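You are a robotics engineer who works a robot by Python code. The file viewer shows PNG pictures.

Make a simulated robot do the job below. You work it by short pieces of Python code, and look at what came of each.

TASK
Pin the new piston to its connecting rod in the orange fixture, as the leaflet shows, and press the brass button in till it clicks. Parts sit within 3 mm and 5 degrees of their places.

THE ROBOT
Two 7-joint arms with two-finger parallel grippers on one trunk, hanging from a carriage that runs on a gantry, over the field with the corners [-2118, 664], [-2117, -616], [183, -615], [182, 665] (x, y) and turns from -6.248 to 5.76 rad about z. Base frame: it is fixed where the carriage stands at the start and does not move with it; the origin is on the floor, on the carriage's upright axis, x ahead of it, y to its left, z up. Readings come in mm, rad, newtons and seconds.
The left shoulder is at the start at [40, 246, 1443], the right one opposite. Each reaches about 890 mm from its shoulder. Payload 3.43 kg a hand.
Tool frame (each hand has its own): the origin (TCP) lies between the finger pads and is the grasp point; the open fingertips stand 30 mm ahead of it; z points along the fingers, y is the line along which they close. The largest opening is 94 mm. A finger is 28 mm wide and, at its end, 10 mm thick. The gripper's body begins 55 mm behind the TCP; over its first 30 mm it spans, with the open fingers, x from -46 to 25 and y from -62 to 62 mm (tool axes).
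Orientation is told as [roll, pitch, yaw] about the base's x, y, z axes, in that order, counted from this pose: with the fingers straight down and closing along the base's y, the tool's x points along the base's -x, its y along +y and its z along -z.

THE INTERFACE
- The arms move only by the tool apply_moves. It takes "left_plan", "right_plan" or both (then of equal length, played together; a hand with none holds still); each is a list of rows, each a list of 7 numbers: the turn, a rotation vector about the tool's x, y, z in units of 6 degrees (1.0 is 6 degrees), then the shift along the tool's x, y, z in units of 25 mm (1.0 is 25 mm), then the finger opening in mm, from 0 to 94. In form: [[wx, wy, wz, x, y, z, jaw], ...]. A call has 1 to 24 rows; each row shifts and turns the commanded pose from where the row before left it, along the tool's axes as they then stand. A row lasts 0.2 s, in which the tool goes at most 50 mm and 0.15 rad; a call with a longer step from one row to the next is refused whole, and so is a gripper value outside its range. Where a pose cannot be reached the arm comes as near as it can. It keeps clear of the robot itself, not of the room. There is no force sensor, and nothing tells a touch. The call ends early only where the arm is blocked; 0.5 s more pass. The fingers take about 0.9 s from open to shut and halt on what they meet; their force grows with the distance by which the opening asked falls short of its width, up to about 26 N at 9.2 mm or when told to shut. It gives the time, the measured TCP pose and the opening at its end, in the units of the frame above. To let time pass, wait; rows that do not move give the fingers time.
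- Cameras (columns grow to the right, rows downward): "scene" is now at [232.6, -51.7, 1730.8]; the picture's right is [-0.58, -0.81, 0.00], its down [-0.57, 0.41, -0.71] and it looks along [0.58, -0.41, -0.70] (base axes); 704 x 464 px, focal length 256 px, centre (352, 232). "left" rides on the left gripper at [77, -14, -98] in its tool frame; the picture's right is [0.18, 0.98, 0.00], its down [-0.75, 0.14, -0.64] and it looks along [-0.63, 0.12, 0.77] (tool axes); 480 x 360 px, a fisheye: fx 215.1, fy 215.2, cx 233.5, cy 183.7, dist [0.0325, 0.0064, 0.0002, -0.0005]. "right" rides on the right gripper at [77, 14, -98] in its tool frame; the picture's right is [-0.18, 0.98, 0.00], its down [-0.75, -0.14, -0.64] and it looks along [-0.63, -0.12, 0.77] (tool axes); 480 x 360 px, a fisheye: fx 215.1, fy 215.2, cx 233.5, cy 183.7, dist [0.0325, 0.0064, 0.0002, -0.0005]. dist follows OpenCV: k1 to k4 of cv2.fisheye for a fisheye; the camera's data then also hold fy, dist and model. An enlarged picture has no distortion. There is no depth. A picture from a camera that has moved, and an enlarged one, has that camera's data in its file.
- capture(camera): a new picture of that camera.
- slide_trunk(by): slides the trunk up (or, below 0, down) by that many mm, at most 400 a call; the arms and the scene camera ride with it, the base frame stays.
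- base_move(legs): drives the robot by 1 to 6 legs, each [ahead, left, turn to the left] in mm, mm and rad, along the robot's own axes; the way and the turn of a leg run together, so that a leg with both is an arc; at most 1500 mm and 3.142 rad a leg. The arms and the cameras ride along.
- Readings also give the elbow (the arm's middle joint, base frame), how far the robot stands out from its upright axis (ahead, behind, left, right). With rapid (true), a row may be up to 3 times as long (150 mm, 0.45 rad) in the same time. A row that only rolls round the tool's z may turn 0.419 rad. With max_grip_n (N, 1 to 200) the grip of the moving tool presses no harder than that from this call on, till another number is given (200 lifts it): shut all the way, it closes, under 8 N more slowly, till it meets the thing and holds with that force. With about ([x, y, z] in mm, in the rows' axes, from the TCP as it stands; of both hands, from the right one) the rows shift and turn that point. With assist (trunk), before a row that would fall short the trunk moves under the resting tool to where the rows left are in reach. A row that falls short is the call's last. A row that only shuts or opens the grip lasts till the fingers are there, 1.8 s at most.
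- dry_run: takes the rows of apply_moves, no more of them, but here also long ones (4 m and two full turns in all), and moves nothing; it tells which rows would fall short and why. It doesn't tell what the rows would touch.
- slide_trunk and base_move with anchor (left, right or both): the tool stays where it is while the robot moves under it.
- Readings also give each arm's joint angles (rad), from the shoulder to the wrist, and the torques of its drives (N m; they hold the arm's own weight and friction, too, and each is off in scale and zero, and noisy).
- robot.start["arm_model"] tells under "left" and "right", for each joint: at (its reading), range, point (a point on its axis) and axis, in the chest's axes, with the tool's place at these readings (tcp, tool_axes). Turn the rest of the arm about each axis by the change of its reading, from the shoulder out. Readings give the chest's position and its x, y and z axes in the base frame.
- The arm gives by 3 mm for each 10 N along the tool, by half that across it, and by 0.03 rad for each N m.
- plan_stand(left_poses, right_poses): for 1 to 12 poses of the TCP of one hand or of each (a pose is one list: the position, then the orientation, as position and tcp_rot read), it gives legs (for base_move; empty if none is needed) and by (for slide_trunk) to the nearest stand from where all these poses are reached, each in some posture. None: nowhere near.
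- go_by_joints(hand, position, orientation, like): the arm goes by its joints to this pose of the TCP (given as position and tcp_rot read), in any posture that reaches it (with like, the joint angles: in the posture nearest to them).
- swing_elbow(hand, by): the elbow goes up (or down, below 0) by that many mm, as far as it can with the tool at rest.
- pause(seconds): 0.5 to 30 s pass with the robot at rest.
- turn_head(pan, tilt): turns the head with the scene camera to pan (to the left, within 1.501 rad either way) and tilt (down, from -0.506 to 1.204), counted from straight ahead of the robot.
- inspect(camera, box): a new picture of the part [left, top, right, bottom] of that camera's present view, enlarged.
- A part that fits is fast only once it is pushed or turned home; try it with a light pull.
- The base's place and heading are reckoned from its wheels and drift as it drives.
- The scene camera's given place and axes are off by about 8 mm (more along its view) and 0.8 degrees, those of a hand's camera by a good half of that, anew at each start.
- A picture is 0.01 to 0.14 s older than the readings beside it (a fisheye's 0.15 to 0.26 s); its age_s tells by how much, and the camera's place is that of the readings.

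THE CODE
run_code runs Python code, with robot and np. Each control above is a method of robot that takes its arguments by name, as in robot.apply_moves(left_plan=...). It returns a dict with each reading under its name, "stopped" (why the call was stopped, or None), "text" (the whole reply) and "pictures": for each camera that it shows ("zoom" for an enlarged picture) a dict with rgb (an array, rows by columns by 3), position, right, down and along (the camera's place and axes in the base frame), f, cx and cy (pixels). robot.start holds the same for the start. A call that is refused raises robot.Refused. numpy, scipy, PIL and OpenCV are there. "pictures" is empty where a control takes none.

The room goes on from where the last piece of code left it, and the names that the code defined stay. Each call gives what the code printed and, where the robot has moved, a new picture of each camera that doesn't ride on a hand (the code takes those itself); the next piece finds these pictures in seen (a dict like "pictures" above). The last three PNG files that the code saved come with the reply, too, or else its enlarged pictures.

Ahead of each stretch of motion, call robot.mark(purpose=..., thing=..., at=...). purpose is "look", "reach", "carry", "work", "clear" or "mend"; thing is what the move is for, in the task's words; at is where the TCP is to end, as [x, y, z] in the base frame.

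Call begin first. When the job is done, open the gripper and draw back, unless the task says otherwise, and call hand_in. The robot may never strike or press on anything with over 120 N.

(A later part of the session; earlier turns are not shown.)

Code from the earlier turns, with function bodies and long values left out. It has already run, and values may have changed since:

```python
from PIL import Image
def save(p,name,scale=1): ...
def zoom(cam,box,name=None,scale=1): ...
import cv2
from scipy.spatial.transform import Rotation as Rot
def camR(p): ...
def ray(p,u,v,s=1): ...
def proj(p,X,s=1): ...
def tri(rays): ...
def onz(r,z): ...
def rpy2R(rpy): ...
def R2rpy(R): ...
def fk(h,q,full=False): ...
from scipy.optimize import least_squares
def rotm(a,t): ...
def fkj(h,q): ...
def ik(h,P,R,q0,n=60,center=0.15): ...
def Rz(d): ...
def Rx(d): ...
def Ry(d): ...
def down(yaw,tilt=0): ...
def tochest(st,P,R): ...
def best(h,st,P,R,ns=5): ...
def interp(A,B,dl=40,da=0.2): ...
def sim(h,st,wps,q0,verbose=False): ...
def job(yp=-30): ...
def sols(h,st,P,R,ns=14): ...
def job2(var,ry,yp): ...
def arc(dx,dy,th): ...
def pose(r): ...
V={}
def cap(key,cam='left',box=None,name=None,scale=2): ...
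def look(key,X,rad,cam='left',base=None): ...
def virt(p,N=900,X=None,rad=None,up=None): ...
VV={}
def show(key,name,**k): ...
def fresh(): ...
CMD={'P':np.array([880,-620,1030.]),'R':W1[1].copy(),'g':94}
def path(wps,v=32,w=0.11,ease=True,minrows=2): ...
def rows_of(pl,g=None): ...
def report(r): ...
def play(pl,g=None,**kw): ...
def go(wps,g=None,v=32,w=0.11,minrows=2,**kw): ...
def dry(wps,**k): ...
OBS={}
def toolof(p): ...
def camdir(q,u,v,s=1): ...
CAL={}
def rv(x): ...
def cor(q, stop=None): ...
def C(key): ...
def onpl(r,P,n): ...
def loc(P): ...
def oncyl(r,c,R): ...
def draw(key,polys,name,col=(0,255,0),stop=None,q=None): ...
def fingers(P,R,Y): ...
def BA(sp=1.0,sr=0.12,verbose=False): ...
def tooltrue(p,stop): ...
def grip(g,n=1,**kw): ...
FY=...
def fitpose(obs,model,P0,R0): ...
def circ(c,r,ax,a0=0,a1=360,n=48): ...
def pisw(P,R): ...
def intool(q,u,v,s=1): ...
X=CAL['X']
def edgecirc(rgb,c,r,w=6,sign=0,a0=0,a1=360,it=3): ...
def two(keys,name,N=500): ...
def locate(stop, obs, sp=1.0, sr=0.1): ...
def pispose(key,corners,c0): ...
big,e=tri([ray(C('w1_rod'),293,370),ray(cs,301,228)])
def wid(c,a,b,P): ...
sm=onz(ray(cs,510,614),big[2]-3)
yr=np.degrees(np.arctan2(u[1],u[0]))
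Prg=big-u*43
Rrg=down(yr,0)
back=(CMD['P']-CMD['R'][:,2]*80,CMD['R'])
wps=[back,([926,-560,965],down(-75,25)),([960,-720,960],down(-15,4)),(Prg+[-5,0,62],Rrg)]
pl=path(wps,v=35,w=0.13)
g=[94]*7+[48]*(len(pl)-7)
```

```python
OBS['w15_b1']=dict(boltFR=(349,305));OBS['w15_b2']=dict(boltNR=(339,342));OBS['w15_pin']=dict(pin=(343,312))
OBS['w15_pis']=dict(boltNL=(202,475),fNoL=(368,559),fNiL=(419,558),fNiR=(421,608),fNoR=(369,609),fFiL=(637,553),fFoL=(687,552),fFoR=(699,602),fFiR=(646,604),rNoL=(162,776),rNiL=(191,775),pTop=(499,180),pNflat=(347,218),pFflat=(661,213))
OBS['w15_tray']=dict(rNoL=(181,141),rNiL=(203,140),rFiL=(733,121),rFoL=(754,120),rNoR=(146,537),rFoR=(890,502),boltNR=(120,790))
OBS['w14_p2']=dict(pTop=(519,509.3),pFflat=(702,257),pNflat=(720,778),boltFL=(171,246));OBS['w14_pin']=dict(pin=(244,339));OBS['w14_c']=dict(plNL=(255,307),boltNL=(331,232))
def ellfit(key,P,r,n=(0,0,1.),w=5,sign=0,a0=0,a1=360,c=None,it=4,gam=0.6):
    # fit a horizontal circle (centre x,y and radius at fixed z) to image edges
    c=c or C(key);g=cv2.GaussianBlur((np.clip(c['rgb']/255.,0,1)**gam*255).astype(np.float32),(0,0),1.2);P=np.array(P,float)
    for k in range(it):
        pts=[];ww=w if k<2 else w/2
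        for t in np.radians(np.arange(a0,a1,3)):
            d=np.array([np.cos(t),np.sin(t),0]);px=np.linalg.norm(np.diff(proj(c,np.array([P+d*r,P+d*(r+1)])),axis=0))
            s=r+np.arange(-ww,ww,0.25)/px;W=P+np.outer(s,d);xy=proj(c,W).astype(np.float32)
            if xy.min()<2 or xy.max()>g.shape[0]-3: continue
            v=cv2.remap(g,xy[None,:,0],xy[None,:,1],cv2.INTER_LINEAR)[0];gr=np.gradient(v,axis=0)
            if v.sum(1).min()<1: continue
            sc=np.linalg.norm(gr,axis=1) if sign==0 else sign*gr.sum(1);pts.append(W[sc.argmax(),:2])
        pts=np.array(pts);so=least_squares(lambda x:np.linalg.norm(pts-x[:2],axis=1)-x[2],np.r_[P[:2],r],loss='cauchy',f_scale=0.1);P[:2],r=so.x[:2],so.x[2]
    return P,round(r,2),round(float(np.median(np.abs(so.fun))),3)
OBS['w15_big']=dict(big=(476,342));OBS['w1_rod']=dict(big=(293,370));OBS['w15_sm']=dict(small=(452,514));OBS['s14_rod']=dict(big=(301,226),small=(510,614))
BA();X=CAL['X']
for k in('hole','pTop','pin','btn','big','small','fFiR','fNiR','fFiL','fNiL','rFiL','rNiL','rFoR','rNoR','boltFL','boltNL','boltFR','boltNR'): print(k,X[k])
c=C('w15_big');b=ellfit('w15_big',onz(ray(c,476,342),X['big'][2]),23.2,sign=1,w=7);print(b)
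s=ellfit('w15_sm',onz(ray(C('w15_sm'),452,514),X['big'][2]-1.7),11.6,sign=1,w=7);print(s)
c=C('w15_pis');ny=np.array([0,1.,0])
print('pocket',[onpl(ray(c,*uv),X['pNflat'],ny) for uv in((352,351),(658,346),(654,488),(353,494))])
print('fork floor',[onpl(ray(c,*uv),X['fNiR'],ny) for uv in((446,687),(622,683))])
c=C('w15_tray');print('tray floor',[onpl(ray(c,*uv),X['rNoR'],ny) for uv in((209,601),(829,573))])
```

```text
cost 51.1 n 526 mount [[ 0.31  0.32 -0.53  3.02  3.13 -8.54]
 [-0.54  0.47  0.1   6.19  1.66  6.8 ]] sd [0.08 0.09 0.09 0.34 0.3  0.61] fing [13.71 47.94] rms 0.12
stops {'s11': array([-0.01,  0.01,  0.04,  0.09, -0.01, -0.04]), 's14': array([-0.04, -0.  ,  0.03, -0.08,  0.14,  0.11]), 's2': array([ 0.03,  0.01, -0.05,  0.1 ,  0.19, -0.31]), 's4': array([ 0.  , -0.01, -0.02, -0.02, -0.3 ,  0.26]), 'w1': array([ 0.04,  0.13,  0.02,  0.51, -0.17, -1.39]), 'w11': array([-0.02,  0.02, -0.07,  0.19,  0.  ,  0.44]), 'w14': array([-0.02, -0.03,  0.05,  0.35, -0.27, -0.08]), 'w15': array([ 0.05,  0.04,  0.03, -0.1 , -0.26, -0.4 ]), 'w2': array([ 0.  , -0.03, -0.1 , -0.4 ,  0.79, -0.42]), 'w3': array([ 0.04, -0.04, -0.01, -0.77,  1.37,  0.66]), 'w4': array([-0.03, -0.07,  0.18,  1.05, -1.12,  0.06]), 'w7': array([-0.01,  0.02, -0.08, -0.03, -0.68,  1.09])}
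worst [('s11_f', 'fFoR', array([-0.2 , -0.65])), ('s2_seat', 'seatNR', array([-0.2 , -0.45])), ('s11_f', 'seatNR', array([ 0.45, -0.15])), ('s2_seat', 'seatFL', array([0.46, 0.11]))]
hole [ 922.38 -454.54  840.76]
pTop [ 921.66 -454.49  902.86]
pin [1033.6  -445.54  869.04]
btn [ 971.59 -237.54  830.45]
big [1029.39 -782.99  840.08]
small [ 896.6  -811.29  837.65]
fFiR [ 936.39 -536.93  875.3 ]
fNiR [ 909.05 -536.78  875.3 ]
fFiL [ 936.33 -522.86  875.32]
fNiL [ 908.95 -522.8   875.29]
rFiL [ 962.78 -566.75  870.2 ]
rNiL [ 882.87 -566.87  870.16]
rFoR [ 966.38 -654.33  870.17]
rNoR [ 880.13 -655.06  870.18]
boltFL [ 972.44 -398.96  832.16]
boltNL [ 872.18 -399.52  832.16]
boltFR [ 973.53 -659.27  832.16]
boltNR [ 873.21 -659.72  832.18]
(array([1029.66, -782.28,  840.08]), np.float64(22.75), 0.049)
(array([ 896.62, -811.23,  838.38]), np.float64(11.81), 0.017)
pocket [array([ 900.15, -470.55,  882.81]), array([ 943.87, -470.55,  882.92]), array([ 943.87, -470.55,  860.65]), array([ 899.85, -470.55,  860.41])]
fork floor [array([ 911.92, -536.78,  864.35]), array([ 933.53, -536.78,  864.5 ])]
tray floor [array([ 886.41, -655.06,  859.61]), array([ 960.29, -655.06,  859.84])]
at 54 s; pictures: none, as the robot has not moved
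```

```python
big=b[0].copy();sm=s[0].copy();u=big-sm;u[2]=0;LR=np.linalg.norm(u);u/=LR;yr=np.degrees(np.arctan2(u[1],u[0]));print(LR,yr)
c=C('w15_big')
def oncyl2(r,c,R):
    o,d=r;oo=(o-c)[:2];dd=d[:2];a=dd@dd;b=oo@dd;t=(-b+np.sqrt(b*b-a*(oo@oo-R*R)))/a;return o+t*d
print('ring bottom',oncyl2(ray(c,520,283),big,21.3),oncyl(ray(c,420,603),big,30),'shank top',oncyl(ray(c,453,558),big,30))
Pt,Rt=tooltrue(V['w15_big'],'w15');print(Pt-CMD['P'],Rot.from_matrix(Rt@CMD['R'].T).as_rotvec(degrees=True))
Prg=big-u*44.4;Prg[2]=851.5;Rrg=down(yr,0)
Pc=Prg-(Pt-CMD['P'])*0.5
robot.mark(purpose='reach',thing='connecting rod',at=[float(a) for a in Prg])
r=go([(Pc+[0,0,35],Rrg),(Pc,Rrg)],g=36,v=16)
fresh();look('w16_big',big+[-20,-4,0],55);show('w16_big','a.png');look('s16_f',Prg+[0,0,-10],70,'scene');show('s16_f','b.png');
```

```text
136.155577435795 12.276977983096007
ring bottom [1050.66 -785.85  822.84] [1002.01 -770.64  819.21] shank top [ 999.82 -779.2   836.07]
[ 0.01 -0.98  0.31] [0.06 0.21 0.04]
stopped None pos [ 986.6 -790.5  851.2] err [ 0.33  0.73 -0.15] rot err(deg) [0.06 0.25 0.16] grip 35.9 q [-1.04, 2.149, 0.258, 0.913, -1.002, 0.728, 3.011] tq [15.58, 11.26, 2.18, -5.91, -0.08, -0.08, -0.21] chest 1122.8
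["left joints allow a turn about the tool's z of: [6.283, -0.175]"]
at 55 s; pictures: scene, a.png, b.png
```

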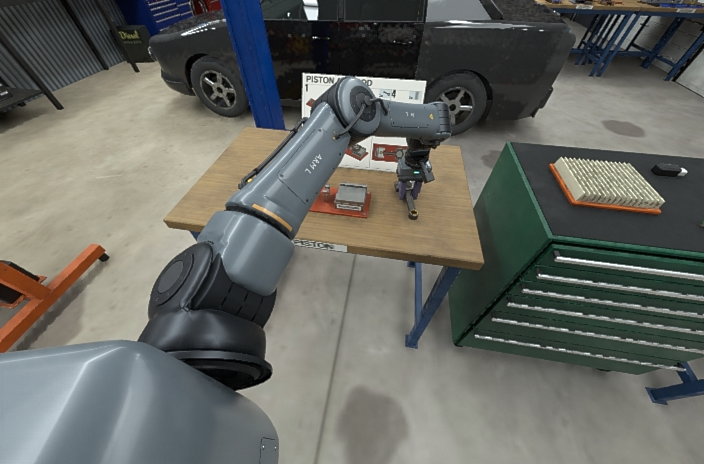

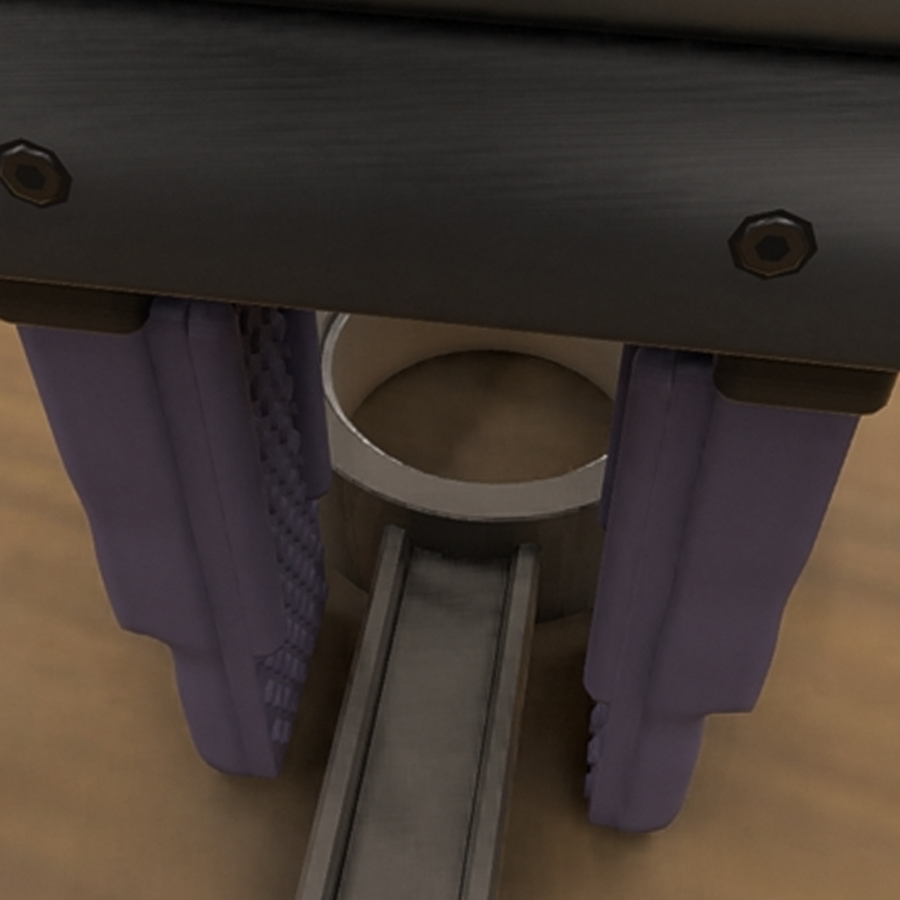

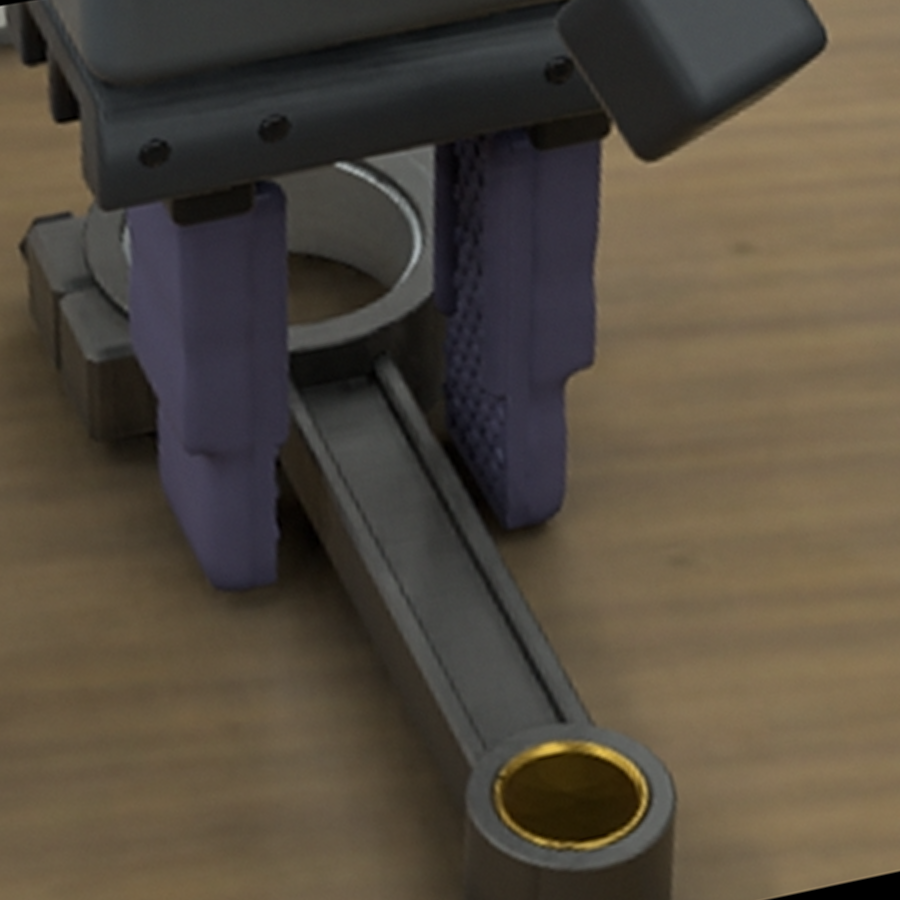

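```python
r=grip(0)
fresh();look('w17_big',big+[-20,-4,0],55);look('w17_sm',sm+[8,2,0],30)
if 15<r['left_grip_width']<24:
    uF=Rz(FY)@[0,-1.,0]
    PB=np.array([X['pTop'][0],X['pTop'][1],0])
    Rrp=down(-90+FY,0)
    Prp=PB+uF*(LR-44.4+36.5)+[0,0,893.4]
    print(Prp)
    wps=[(CMD['P']+[0,0,45],Rrg),([975,-750,940],down(-5)),([945,-670,945],down(-58)),(Prp+[0,-18,36],down(-87)),(Prp+[0,0,17],Rrp)]
    robot.mark(purpose='carry',thing='connecting rod',at=[float(a) for a in Prp])
    r=go(wps,v=30,w=0.11)
    fresh();save(V['_left'],'c.png',2)
    look('w18_sm',[922,-490,895],35);show('w18_sm','a.png')
    look('s18_f',[922,-555,880],115,'scene');show('s18_f','b.png');
```

```text
stopped None pos [ 986.6 -790.4  851.2] err [ 0.33  0.83 -0.15] rot err(deg) [0.06 0.25 0.16] grip 19.7 q [-1.04, 2.149, 0.258, 0.915, -1.002, 0.728, 3.011] tq [14.71, 12.31, 2.49, -6.08, -0.14, -0.03, -0.28] chest 1122.7
["left joints allow a turn about the tool's z of: [6.283, -0.175]"]
[ 922.32 -582.74  893.4 ]
stopped None pos [ 922.5 -583.8  911.3] err [ 0.18 -1.06  0.9 ] rot err(deg) [ 0.12 -0.23  0.15] grip 19.7 q [0.234, 2.18, -0.885, 1.646, -0.929, 0.543, 1.199] tq [4.36, 23.05, 5.18, -6.02, -0.05, -0.05, -0.22] chest 1122.6
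["left joints allow a turn about the tool's z of: [4.887, -1.92]"]
at 61 s; pictures: scene, c.png, a.png, b.png
```

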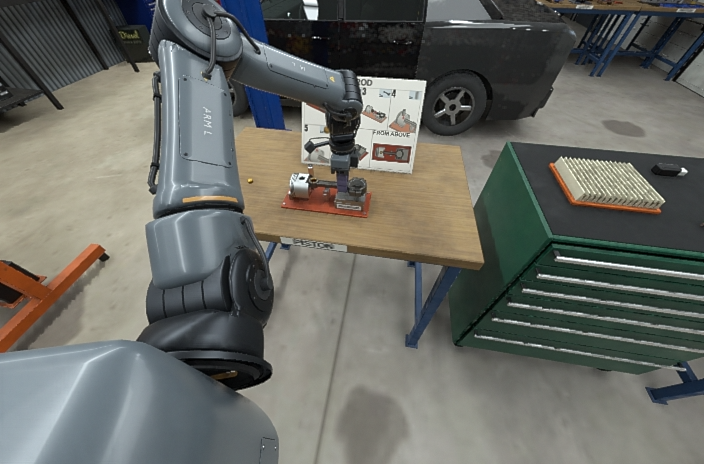

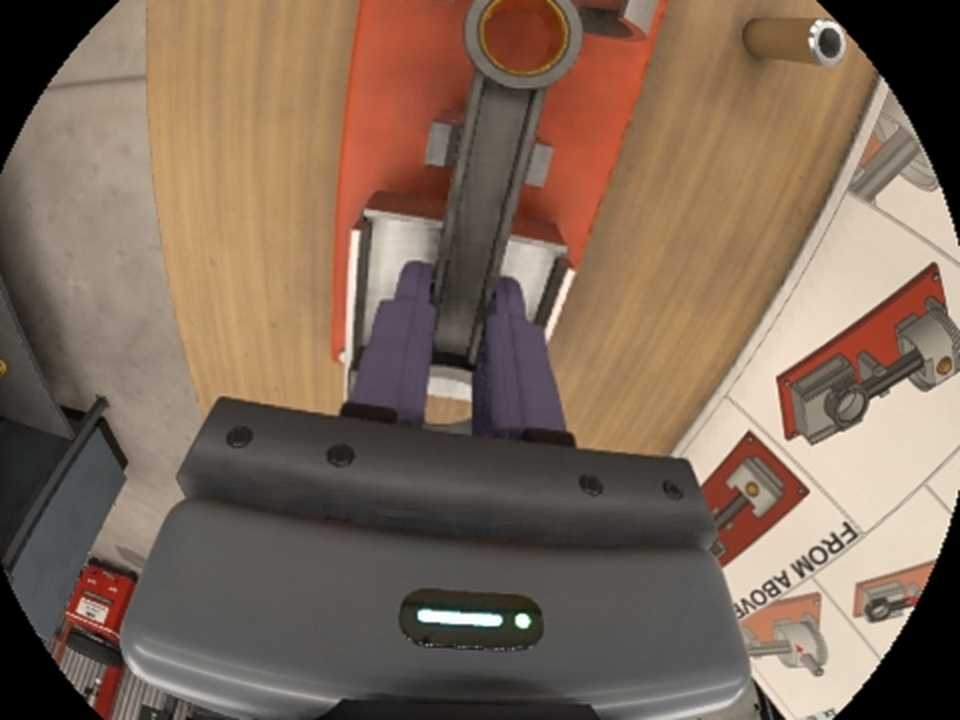

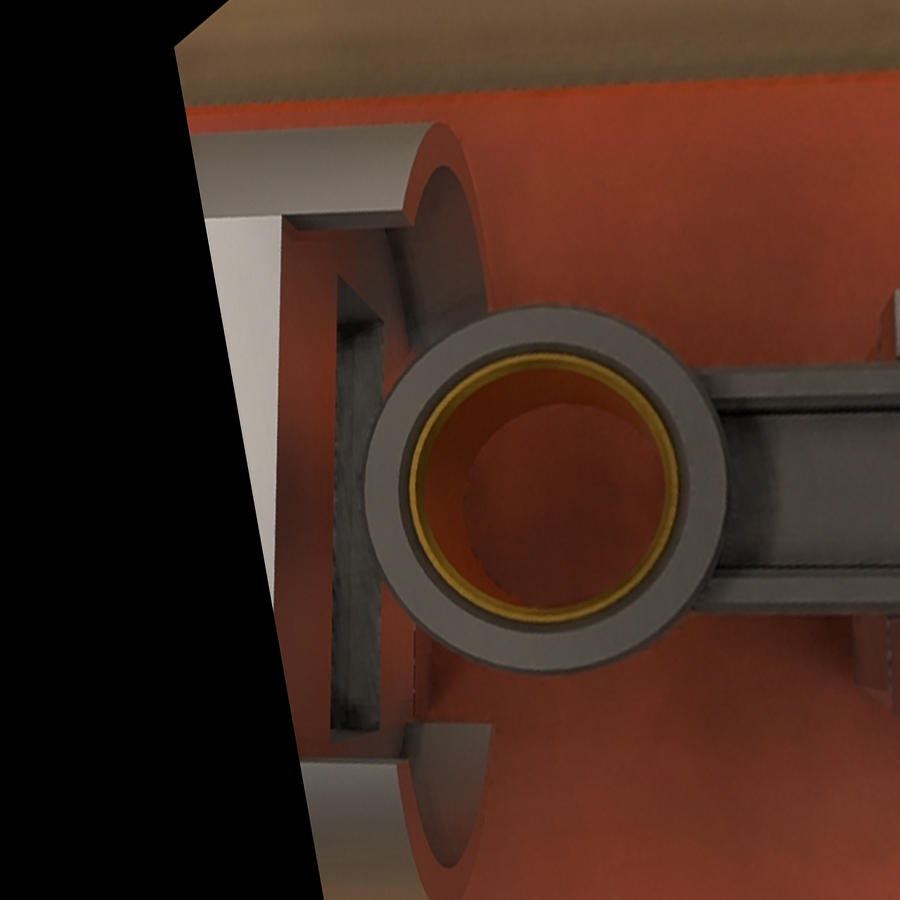

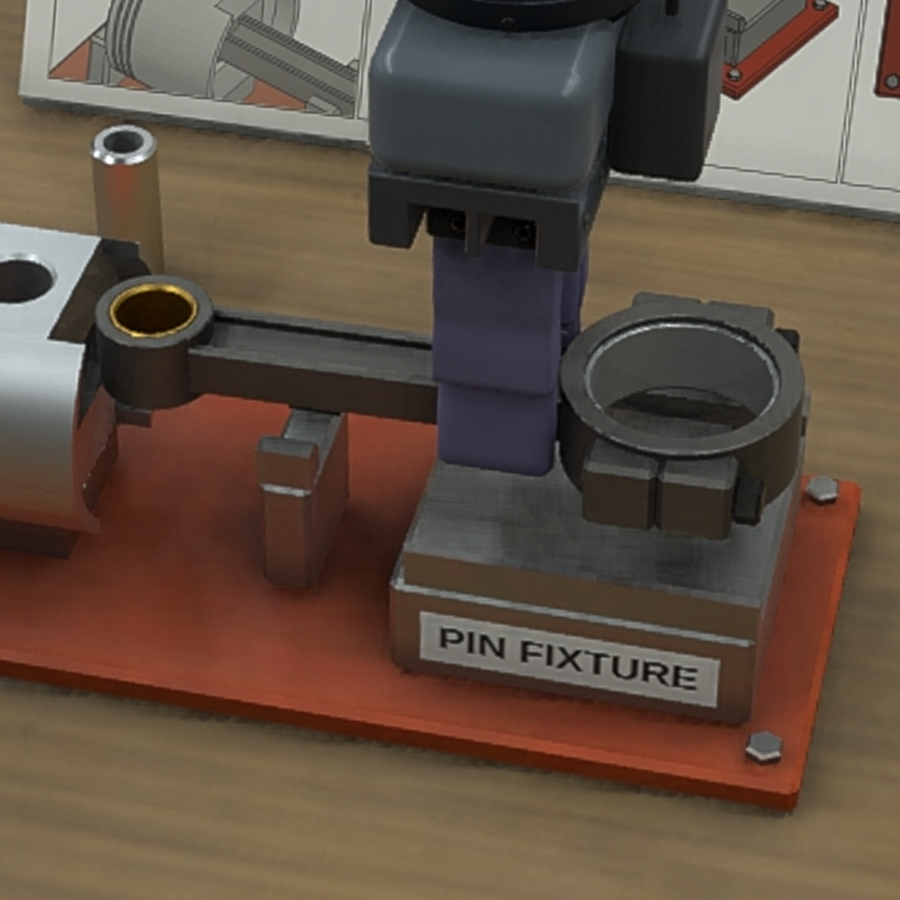

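```python
look('w18_fork',[922,-550,872],55);show('w18_fork','a.png')
look('w18_pin',X['pin'],25);look('w18_b',X['boltNR'],25);two(['w18_pin','w18_b'],'b.png')
look('w18_big',[922,-600,895],30);q=virt(V['w18_big'],N=700);VV['w18_big']=q
q2=virt(V['w17_sm'],N=700);VV['w17_sm']=q2
Image.fromarray(np.hstack([q['rgb'],q2['rgb']])).save('c.png')
```

```text
at 61 s; pictures: a.png, b.png, c.png
```

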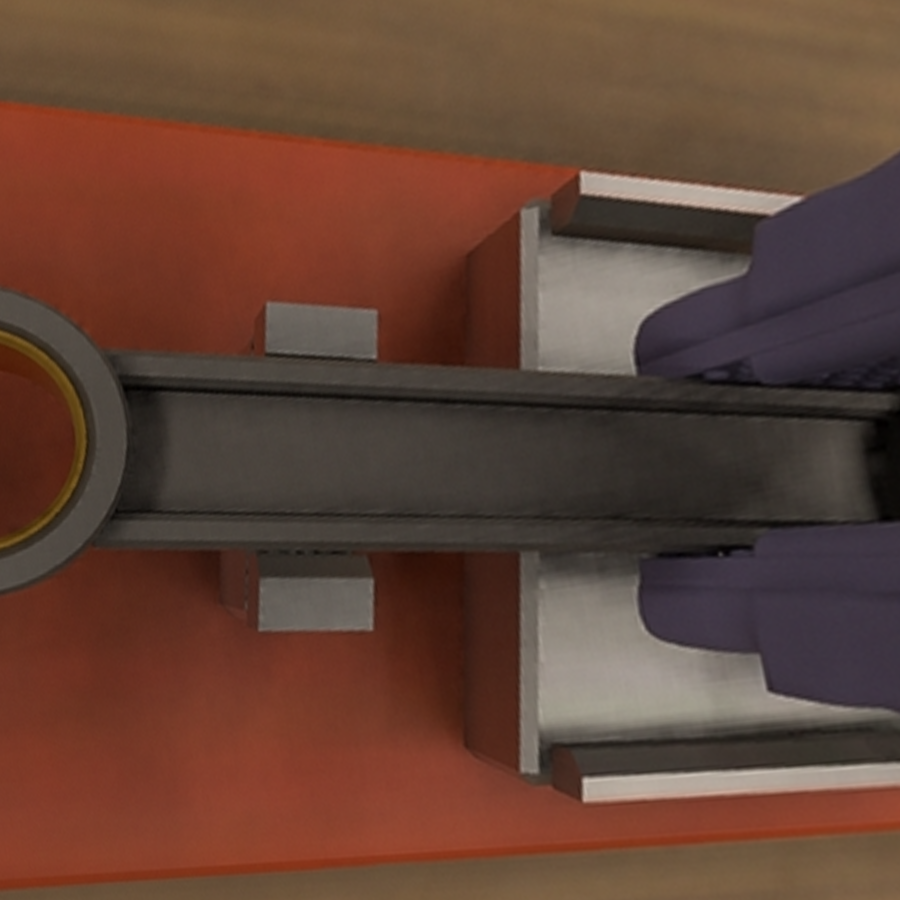

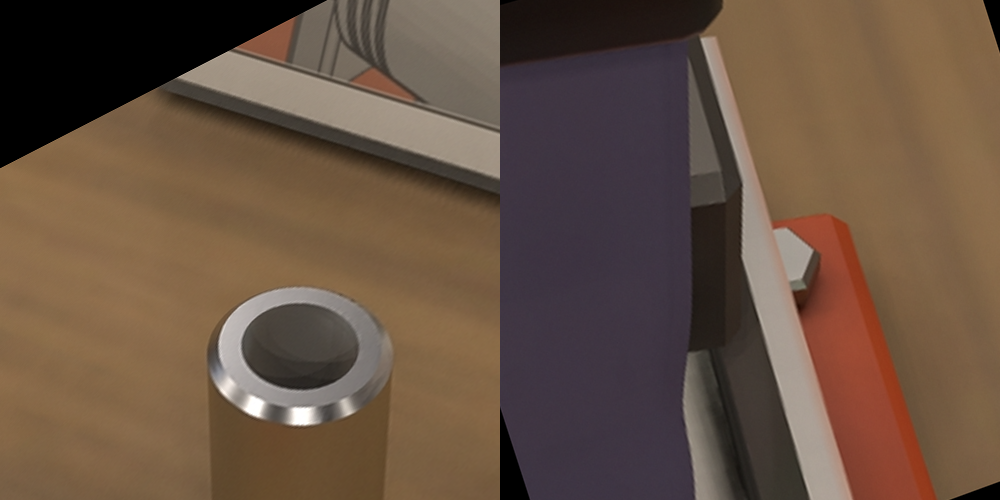

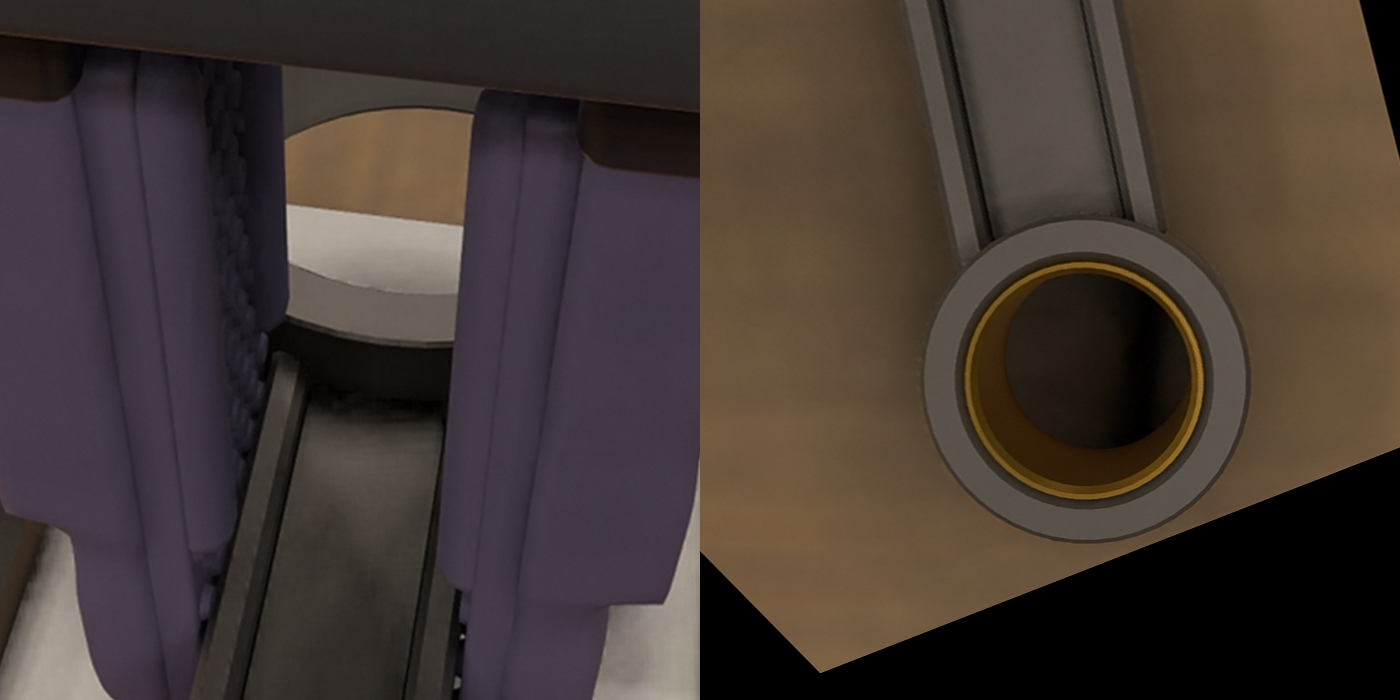

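```python
OBS['w18_fork']=dict(fFoL=(266,302),fFoR=(377,310),fFiL=(265,353),fFiR=(377,360),fNiL=(259,576),fNiR=(373,577),fNoL=(258,630),fNoR=(373,631),rFoL=(582,172),rFiL=(581,195),rNiL=(583,777),rNoL=(583,801))
OBS['w18_pin']=dict(pin=(300,346));OBS['w18_sm']=dict(pFflat=(283,215))
OBS['s18_f']=dict(pin=(124,141),boltFR=(821,487),boltNR=(763,743),rNoL=(405,552),rNoR=(759,601),pTop=(13,278),pNflat=(48,339),fNoL=(258,449),fNoR=(310,456))
BA();X=CAL['X']
c=C('w18_sm');cs=C('s18_f')
print('tri small',tri([ray(c,545,488),ray(cs,154,309)]))
for z in (897,898,899,900,901): print(z,ellfit('w18_sm',onz(ray(c,545,488),z),11.8,sign=1,w=7))
c17=cor(VV['w17_sm']);print('cam17',toolof(V['w17_sm'])[0])
for z in (837,838,839,840): print(z,ellfit('w17_sm',onz(ray(c17,385,380),z),11.8,sign=1,w=7,c=c17),ellfit('w15_sm',onz(ray(C('w15_sm'),452,514),z),11.8,sign=1,w=7))
print('big on plane',onpl(ray(cs,682,381),[922.3,0,0],np.array([1.,0,0])),'small on plane',onpl(ray(cs,154,309),[921.8,0,0],np.array([1.,0,0])))
Pt,Rt=tooltrue(V['w18_sm'],'w18');print('tool',Pt,CMD['P'],Rot.from_matrix(Rt@CMD['R'].T).as_rotvec(degrees=True))
cf=C('w18_fork')
print('shank',[onz(ray(cf,*uv),895.5) for uv in((130,352),(130,548),(620,376),(620,553))])
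print({k:X[k] for k in('pTop','fFiR','fNiR','rFiL','rNiL','hole')})
```

```text
cost 67.2 n 584 mount [[ 0.32  0.32 -0.52  3.03  3.19 -8.71]
 [-0.48  0.49  0.09  6.05  2.71  6.32]] sd [0.07 0.09 0.09 0.33 0.29 0.58] fing [13.71 48.  ] rms 0.144
stops {'s11': array([-0.01,  0.01,  0.05,  0.11, -0.02, -0.07]), 's14': array([-0.04, -0.01,  0.04, -0.14,  0.15,  0.14]), 's18': array([ 0.02,  0.01, -0.03,  0.  ,  0.32, -0.18]), 's2': array([ 0.01,  0.01, -0.04,  0.14, -0.08, -0.15]), 's4': array([ 0.  , -0.01, -0.01, -0.02, -0.33,  0.28]), 'w1': array([ 0.04,  0.12,  0.02,  0.33, -0.08, -1.33]), 'w11': array([-0.03,  0.01, -0.07,  0.14,  0.04,  0.58]), 'w14': array([-0.03, -0.04,  0.04,  0.31, -0.24,  0.05]), 'w15': array([ 0.06,  0.04,  0.03, -0.17, -0.42, -0.31]), 'w18': array([ 0.04,  0.04,  0.02,  0.22,  0.05, -0.88]), 'w2': array([-0.02, -0.04, -0.1 , -0.41,  0.74, -0.34]), 'w3': array([ 0.04, -0.05, -0.  , -0.76,  1.35,  0.75]), 'w4': array([-0.04, -0.07,  0.18,  1.07, -1.16,  0.08]), 'w7': array([-0.02,  0.01, -0.08, -0.08, -0.63,  1.22])}
worst [('s18_f', 'rNoR', array([-0.2, -1.3])), ('s11_f', 'fFoR', array([-0.26, -0.68])), ('s11_f', 'fNoL', array([-0.01,  0.53])), ('s18_f', 'boltFR', array([0. , 0.5]))]
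tri small (array([ 921.39, -491.76,  899.91]), [0.2, 0.2])
897 (array([ 921.94, -491.39,  897.  ]), np.float64(11.96), 0.019)
898 (array([ 921.83, -491.49,  898.  ]), np.float64(11.86), 0.018)
899 (array([ 921.73, -491.58,  899.  ]), np.float64(11.77), 0.02)
900 (array([ 921.62, -491.68,  900.  ]), np.float64(11.67), 0.019)
901 (array([ 921.53, -491.78,  901.  ]), np.float64(11.57), 0.02)
cam17 [ 986.47 -790.91  852.2 ]
837 (array([ 896.04, -810.25,  837.  ]), np.float64(12.12), 0.021) (array([ 896.4 , -811.28,  837.  ]), np.float64(11.9), 0.019)
838 (array([ 896.17, -810.33,  838.  ]), np.float64(12.02), 0.017) (array([ 896.45, -811.34,  838.  ]), np.float64(11.83), 0.02)
839 (array([ 896.28, -810.41,  839.  ]), np.float64(11.92), 0.021) (array([ 896.5, -811.4,  839. ]), np.float64(11.77), 0.017)
840 (array([ 896.4 , -810.49,  840.  ]), np.float64(11.82), 0.015) (array([ 896.56, -811.47,  840.  ]), np.float64(11.71), 0.015)
big on plane [ 922.3  -626.94  901.58] small on plane [ 921.8  -491.38  899.54]
tool [ 922.62 -583.65  911.21] [ 922.32 -582.74  910.4 ] [-0.03 -0.23  0.23]
shank [array([ 931.6 , -506.33,  895.5 ]), array([ 911.73, -507.09,  895.5 ]), array([ 932.41, -560.89,  895.5 ]), array([ 912.08, -560.79,  895.5 ])]
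{'pTop': array([ 921.62, -454.53,  902.83]), 'fFiR': array([ 936.28, -537.01,  875.25]), 'fNiR': array([ 908.99, -536.92,  875.25]), 'rFiL': array([ 962.6 , -566.98,  870.22]), 'rNiL': array([ 882.81, -567.13,  870.19]), 'hole': array([ 922.33, -454.64,  840.69])}
at 61 s; pictures: none, as the robot has not moved
```

```python
OBS['s18_f'].pop('rNoR')
r=go([(CMD['P']+[0.3,0,-6],CMD['R']),(CMD['P']+[0.3,0,-18.2],CMD['R'])],v=6)
fresh();look('w19_sm',[922,-490,878],35);show('w19_sm','a.png');look('w19_fork',[922,-550,872],55);show('w19_fork','b.png')
look('s19_f',[922,-555,875],115,'scene');show('s19_f','c.png');look('w19_pin',X['pin'],25);
```

```text
stopped None pos [ 923.1 -582.6  893.7] err [0.48 0.14 1.5 ] rot err(deg) [ 0.12 -0.11  0.15] grip 19.7 q [0.218, 2.152, -0.902, 1.644, -0.894, 0.518, 1.211] tq [4.3, 24.39, 5.38, -6.04, -0.07, -0.04, -0.37] chest 1124.2
["left joints allow a turn about the tool's z of: [4.887, -1.92]"]
at 62 s; pictures: scene, a.png, b.png, c.png
```

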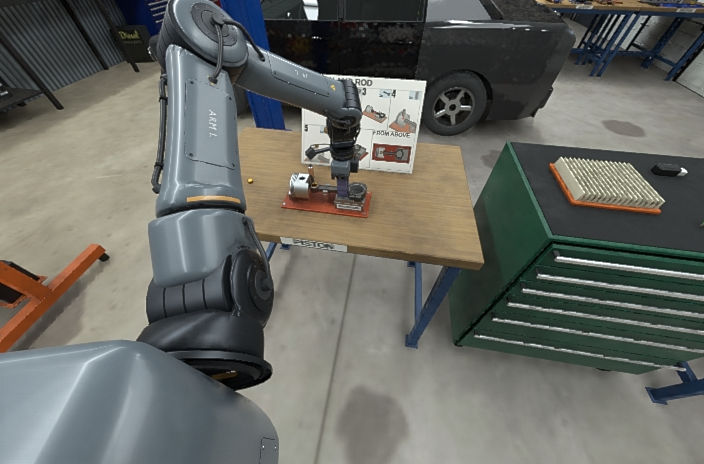

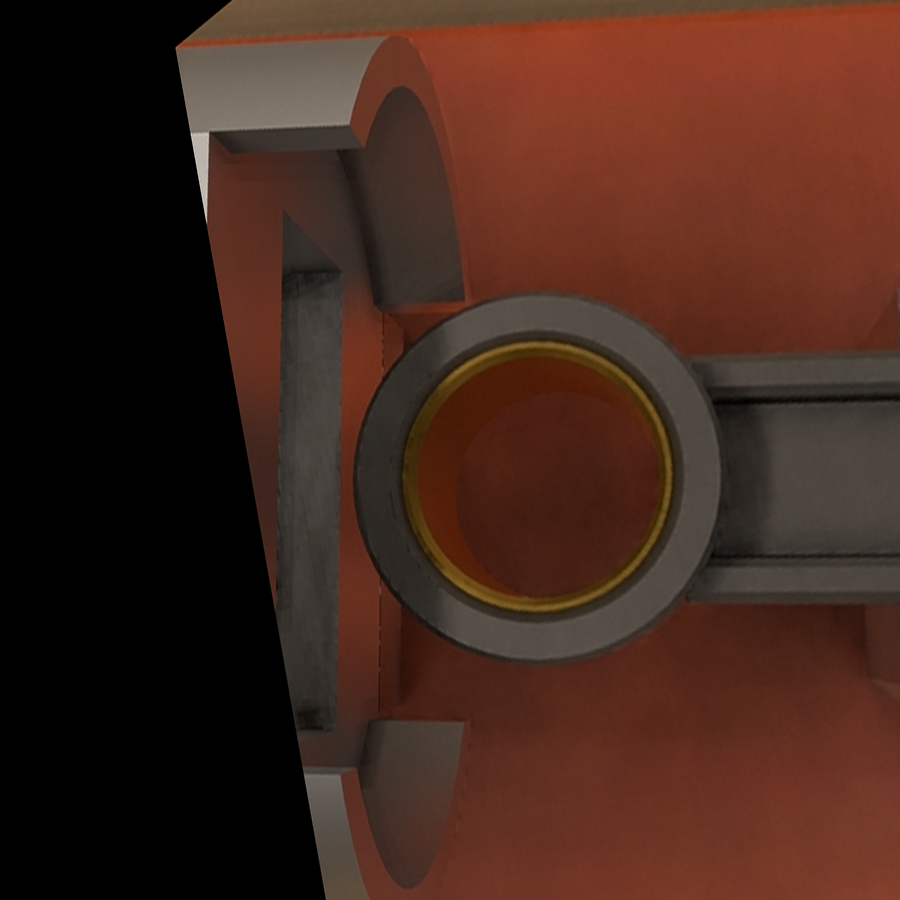

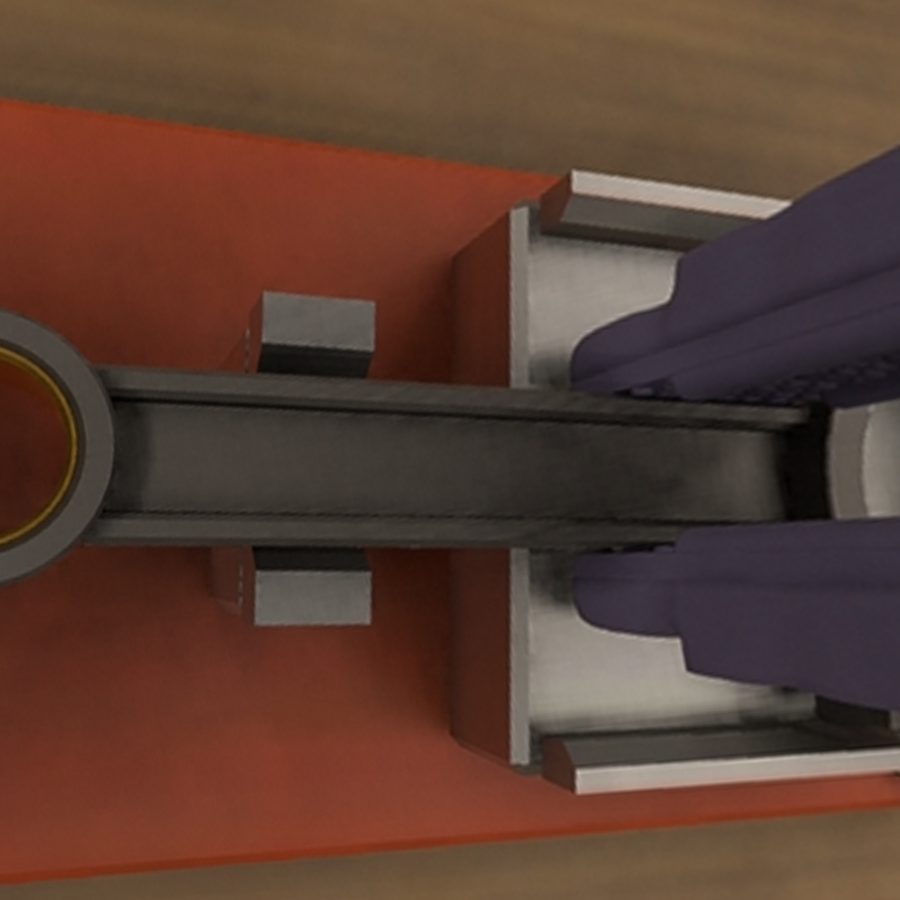

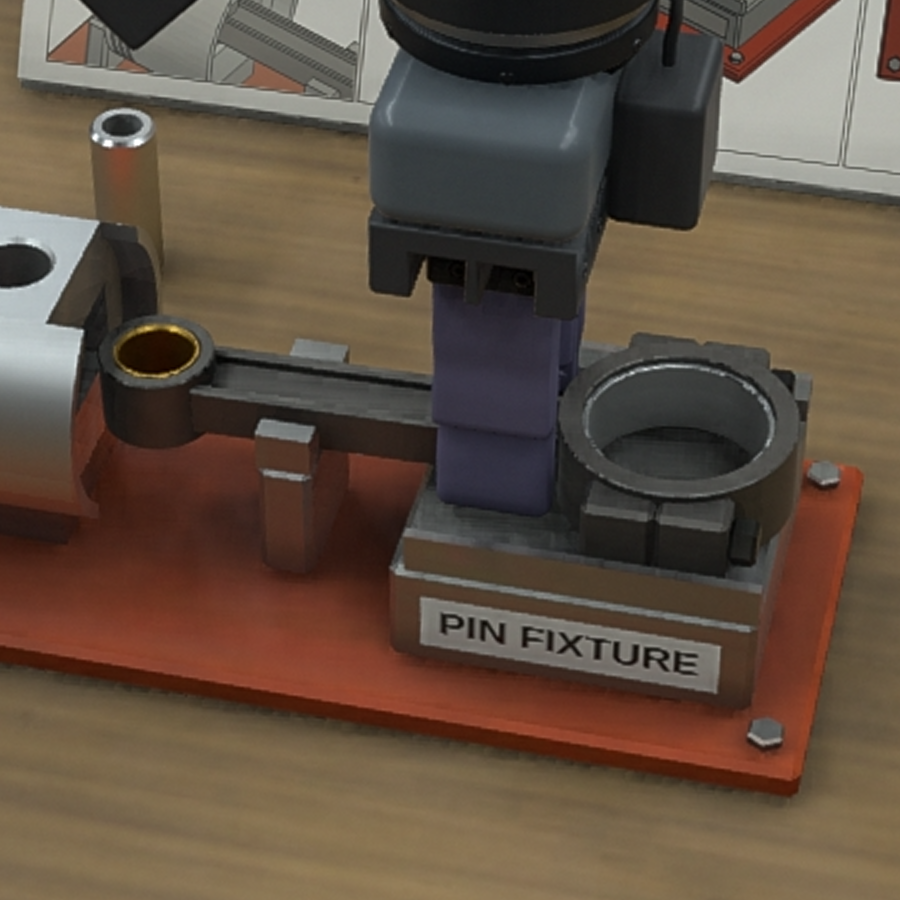

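```python
Pt,Rt=locate('w19',{'w19_fork':dict(fFoL=(263,292),fFoR=(374,302),fFiL=(261,341),fFiR=(374,349),fNiL=(256,570),fNiR=(371,571),fNoL=(254,625),fNoR=(371,624),rFoL=(573,170),rFiL=(573,193),rNiL=(576,768),rNoL=(576,793)),'w19_sm':dict(pFflat=(210,132))})
print('tool',Pt,CMD['P'],Rot.from_matrix(Rt@CMD['R'].T).as_rotvec(degrees=True))
locate('s19',{'s19_f':dict(pin=(122,124),boltFR=(822,471),boltNR=(765,730),rNoL=(405,537),pTop=(11,262),pNflat=(47,323),fNoL=(256,432),fNoR=(308,440))},sp=1,sr=0.1)
c=C('w19_sm');cs=C('s19_f')
print('tri small',tri([ray(c,538,477),ray(cs,157,349)]))
for z in (881,882,883): print(z,ellfit('w19_sm',onz(ray(c,538,477),z),11.8,sign=1,w=7))
print('big on plane',onpl(ray(cs,680,423),[922.8,0,0],np.array([1.,0,0])))
top=ellfit('w19_sm',onz(ray(c,538,477),882),11.8,sign=1,w=7)[0]
print('bore top r',ellfit('w19_sm',top-[0,0,0.7],9.8,w=5,a0=-20,a1=200))
for z in (860,861,862,863): print(z,ellfit('w19_sm',onz(ray(c,562,496),z),9.8,w=8,a0=-10,a1=160))
print('pocket',[onpl(ray(c,*uv),X['pNflat'],ny) for uv in((284,210),(341,271),(333,730))])
print('small bottom by head cam',oncyl(ray(cs,157,447),top,15))
```

```text
locate w19 [-0.   -0.01  0.03 -0.67 -0.51 -0.05] resid(sigma) [0.34 0.66 1.31 1.53 0.44 0.67 0.49 0.6  0.21 0.8  0.65 0.24 0.37]
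tool [ 922.51 -583.61  893.78] [ 922.62 -582.74  892.2 ] [ 0.04 -0.11  0.2 ]
locate s19 [ 0.    0.01 -0.03 -0.03 -0.01  0.13] resid(sigma) [0.13 0.45 0.64 0.63 0.56 0.59 0.72 0.94]
tri small (array([ 921.42, -491.75,  881.91]), [0.0, 0.0])
881 (array([ 921.72, -491.47,  881.  ]), np.float64(11.83), 0.023)
882 (array([ 921.62, -491.57,  882.  ]), np.float64(11.73), 0.024)
883 (array([ 921.52, -491.67,  883.  ]), np.float64(11.63), 0.02)
big on plane [ 922.8  -627.1   882.92]
bore top r (array([ 921.59, -491.61,  881.3 ]), np.float64(9.76), 0.02)
860 (array([ 921.76, -491.79,  860.  ]), np.float64(10.01), 0.032)
861 (array([ 921.69, -491.85,  861.  ]), np.float64(9.91), 0.039)
862 (array([ 921.58, -491.97,  862.  ]), np.float64(9.88), 0.036)
863 (array([ 921.51, -492.  ,  863.  ]), np.float64(9.77), 0.034)
pocket [array([ 943.73, -470.68,  883.1 ]), array([ 943.6 , -470.68,  861.99]), array([ 899.73, -470.68,  861.79])]
small bottom by head cam [ 907.03 -495.05  861.59]
at 62 s; pictures: none, as the robot has not moved
```

```python
tgt=CMD['P']-uF*30.6+[0.15,0,-0.2]
robot.mark(purpose='work',thing='connecting rod',at=[float(a) for a in tgt])
r=go([(tgt,CMD['R'])],v=5)
fresh();look('w20_sm',[922,-468,895],30);show('w20_sm','a.png');look('w20_fork',[922,-545,872],55);show('w20_fork','b.png')
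look('s20_f',[922,-535,875],115,'scene');show('s20_f','c.png');look('w20_pin',X['pin'],25);
```

```text
stopped None pos [ 922.6 -566.8  894.7] err [ -0.01 -14.66   2.7 ] rot err(deg) [-2.01 -0.01 -0.19] grip 19.5 q [0.293, 2.182, -1.007, 1.66, -0.841, 0.538, 1.178] tq [-2.86, 27.88, -5.17, -8.54, -5.48, -2.03, -0.38] chest 1123.4
["left joints allow a turn about the tool's z of: [5.061, -2.094]"]
at 64 s; pictures: scene, a.png, b.png, c.png
```

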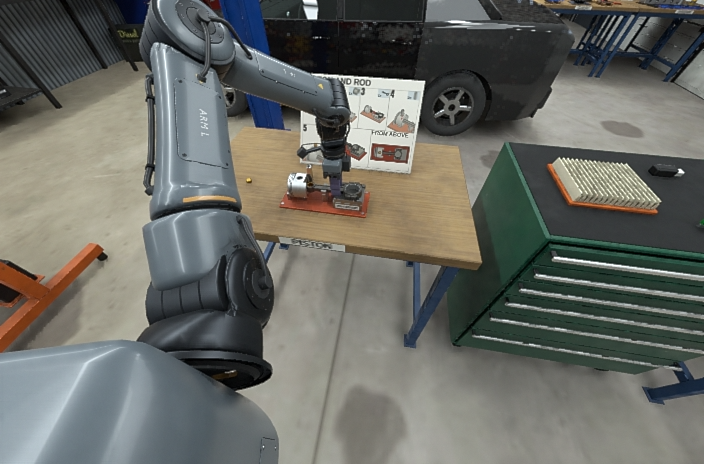

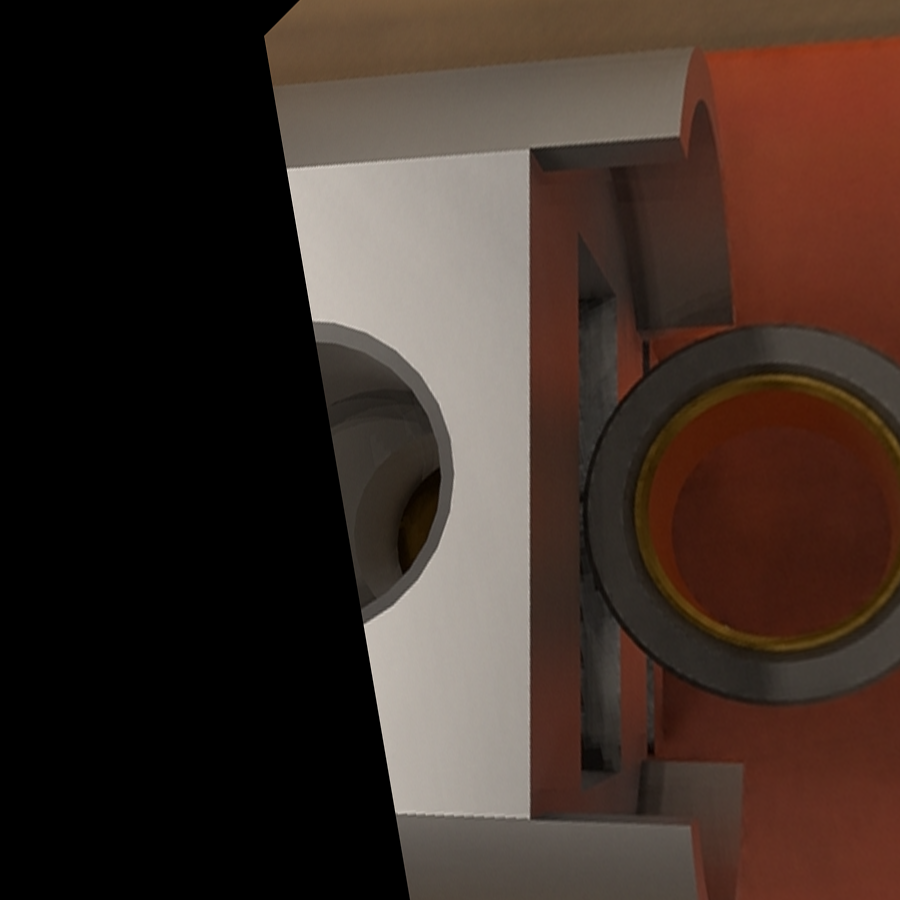

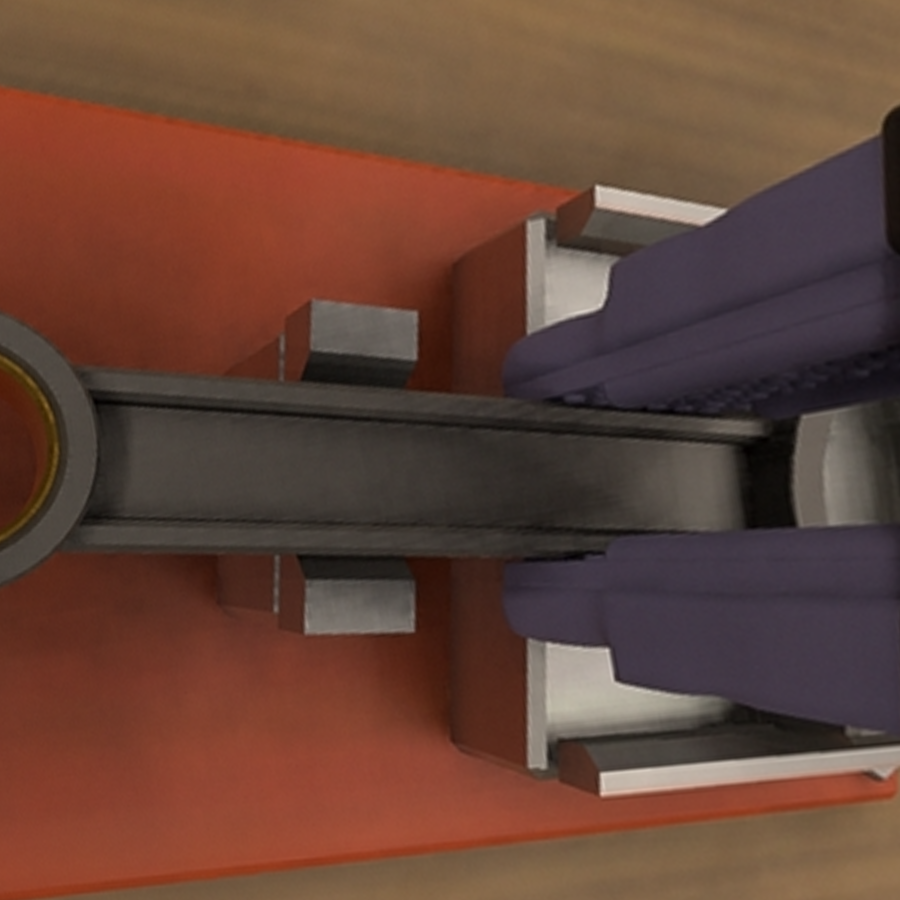

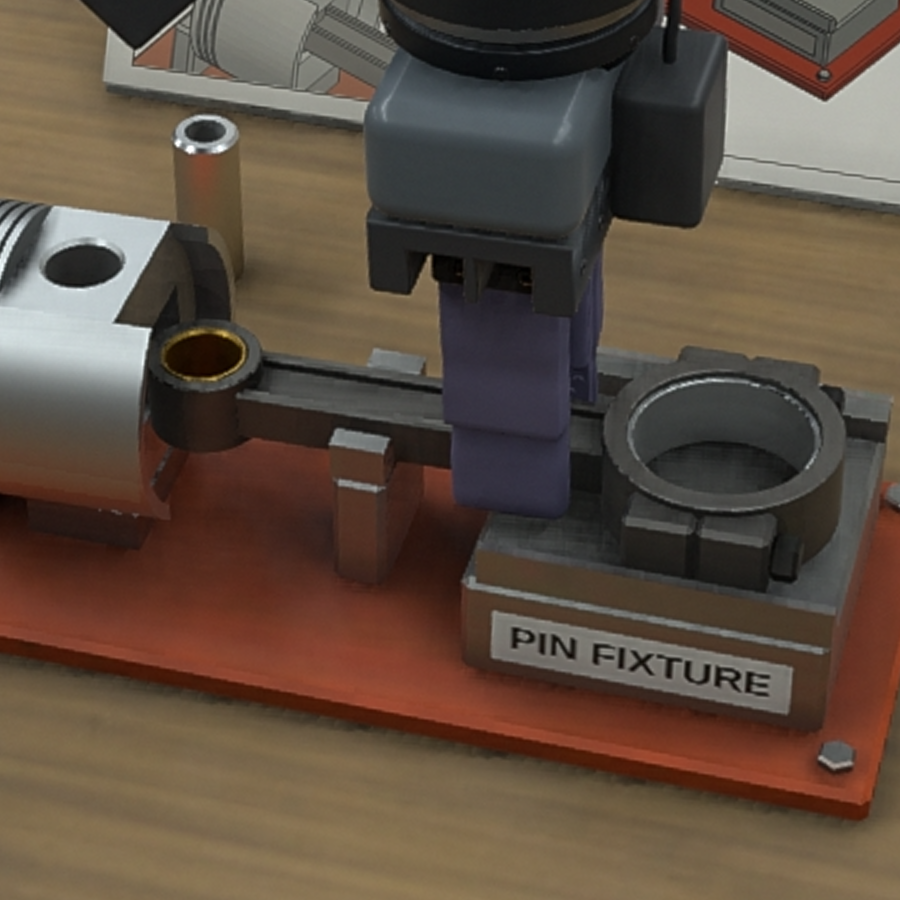

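```python
Pt,Rt=locate('w20',{'w20_fork':dict(fFoL=(311,299),fFoR=(418,311),fFiL=(310,349),fFiR=(417,360),fNiL=(305,578),fNiR=(414,579),fNoL=(304,633),fNoR=(414,632),rFoL=(596,184),rFiL=(596,207),rNiL=(601,771),rNoL=(601,796))})
print('tool',Pt,CMD['P'],Rot.from_matrix(Rt@CMD['R'].T).as_rotvec(degrees=True))
locate('s20',{'s20_f':dict(pin=(205,130),boltNR=(836,752),rNoL=(477,552),fNoL=(330,442),fNoR=(384,450))},sp=2,sr=0.2)
c=C('w20_sm');cs=C('s20_f')
print('tri small',tri([ray(c,772,513),ray(cs,204,354)]))
for z in (881,882,883): print(z,ellfit('w20_sm',onz(ray(c,772,513),z),11.8,sign=1,w=7))
print('big on plane',onpl(ray(cs,724,436),[922.8,0,0],np.array([1.,0,0])))
print('flat corners',tri([ray(c,529,149),ray(cs,169,222)]),tri([ray(c,530,818),ray(cs,115,321)]),'before',X['pFflat'],X['pNflat'])
print('bore',onpl(ray(cs,82,264),[921.6,0,0],np.array([1.,0,0])),X['pTop'])
look('s20_z',[922,-478,868],40,'scene');show('s20_z','a.png')
look('w20_z',[922,-474,880],12);q=show('w20_z','b.png');
Image.fromarray(np.clip((q['rgb']/255.)**0.6*255,0,255).astype(np.uint8)).save('b.png')
```

```text
locate w20 [ 0.02  0.03  0.03  0.12 -1.    0.06] resid(sigma) [0.2  0.92 0.82 0.62 0.36 0.35 0.51 0.46 0.42 0.95 0.89 0.84]
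tool [ 922.21 -568.29  893.62] [ 922.61 -552.14  892.  ] [-1.96  0.23 -0.27]
locate s20 [ 0.    0.01 -0.03 -0.04 -0.12  0.38] resid(sigma) [0.16 0.24 1.22 0.48 1.03]
tri small (array([ 921.62, -483.52,  880.66]), [0.1, 0.1])
881 (array([ 921.78, -483.55,  881.  ]), np.float64(11.68), 0.022)
882 (array([ 921.67, -483.57,  882.  ]), np.float64(11.58), 0.026)
883 (array([ 921.58, -483.56,  883.  ]), np.float64(11.48), 0.031)
big on plane [ 922.8  -618.73  882.89]
flat corners (array([ 944.2 , -467.8 ,  903.39]), [0.3, 0.3]) (array([ 900.36, -468.49,  904.06]), [0.2, 0.2]) before [ 943.79 -470.57  902.73] [ 899.91 -470.68  902.66]
bore [ 921.6  -452.07  902.98] [ 921.62 -454.53  902.83]
at 64 s; pictures: a.png, b.png
```

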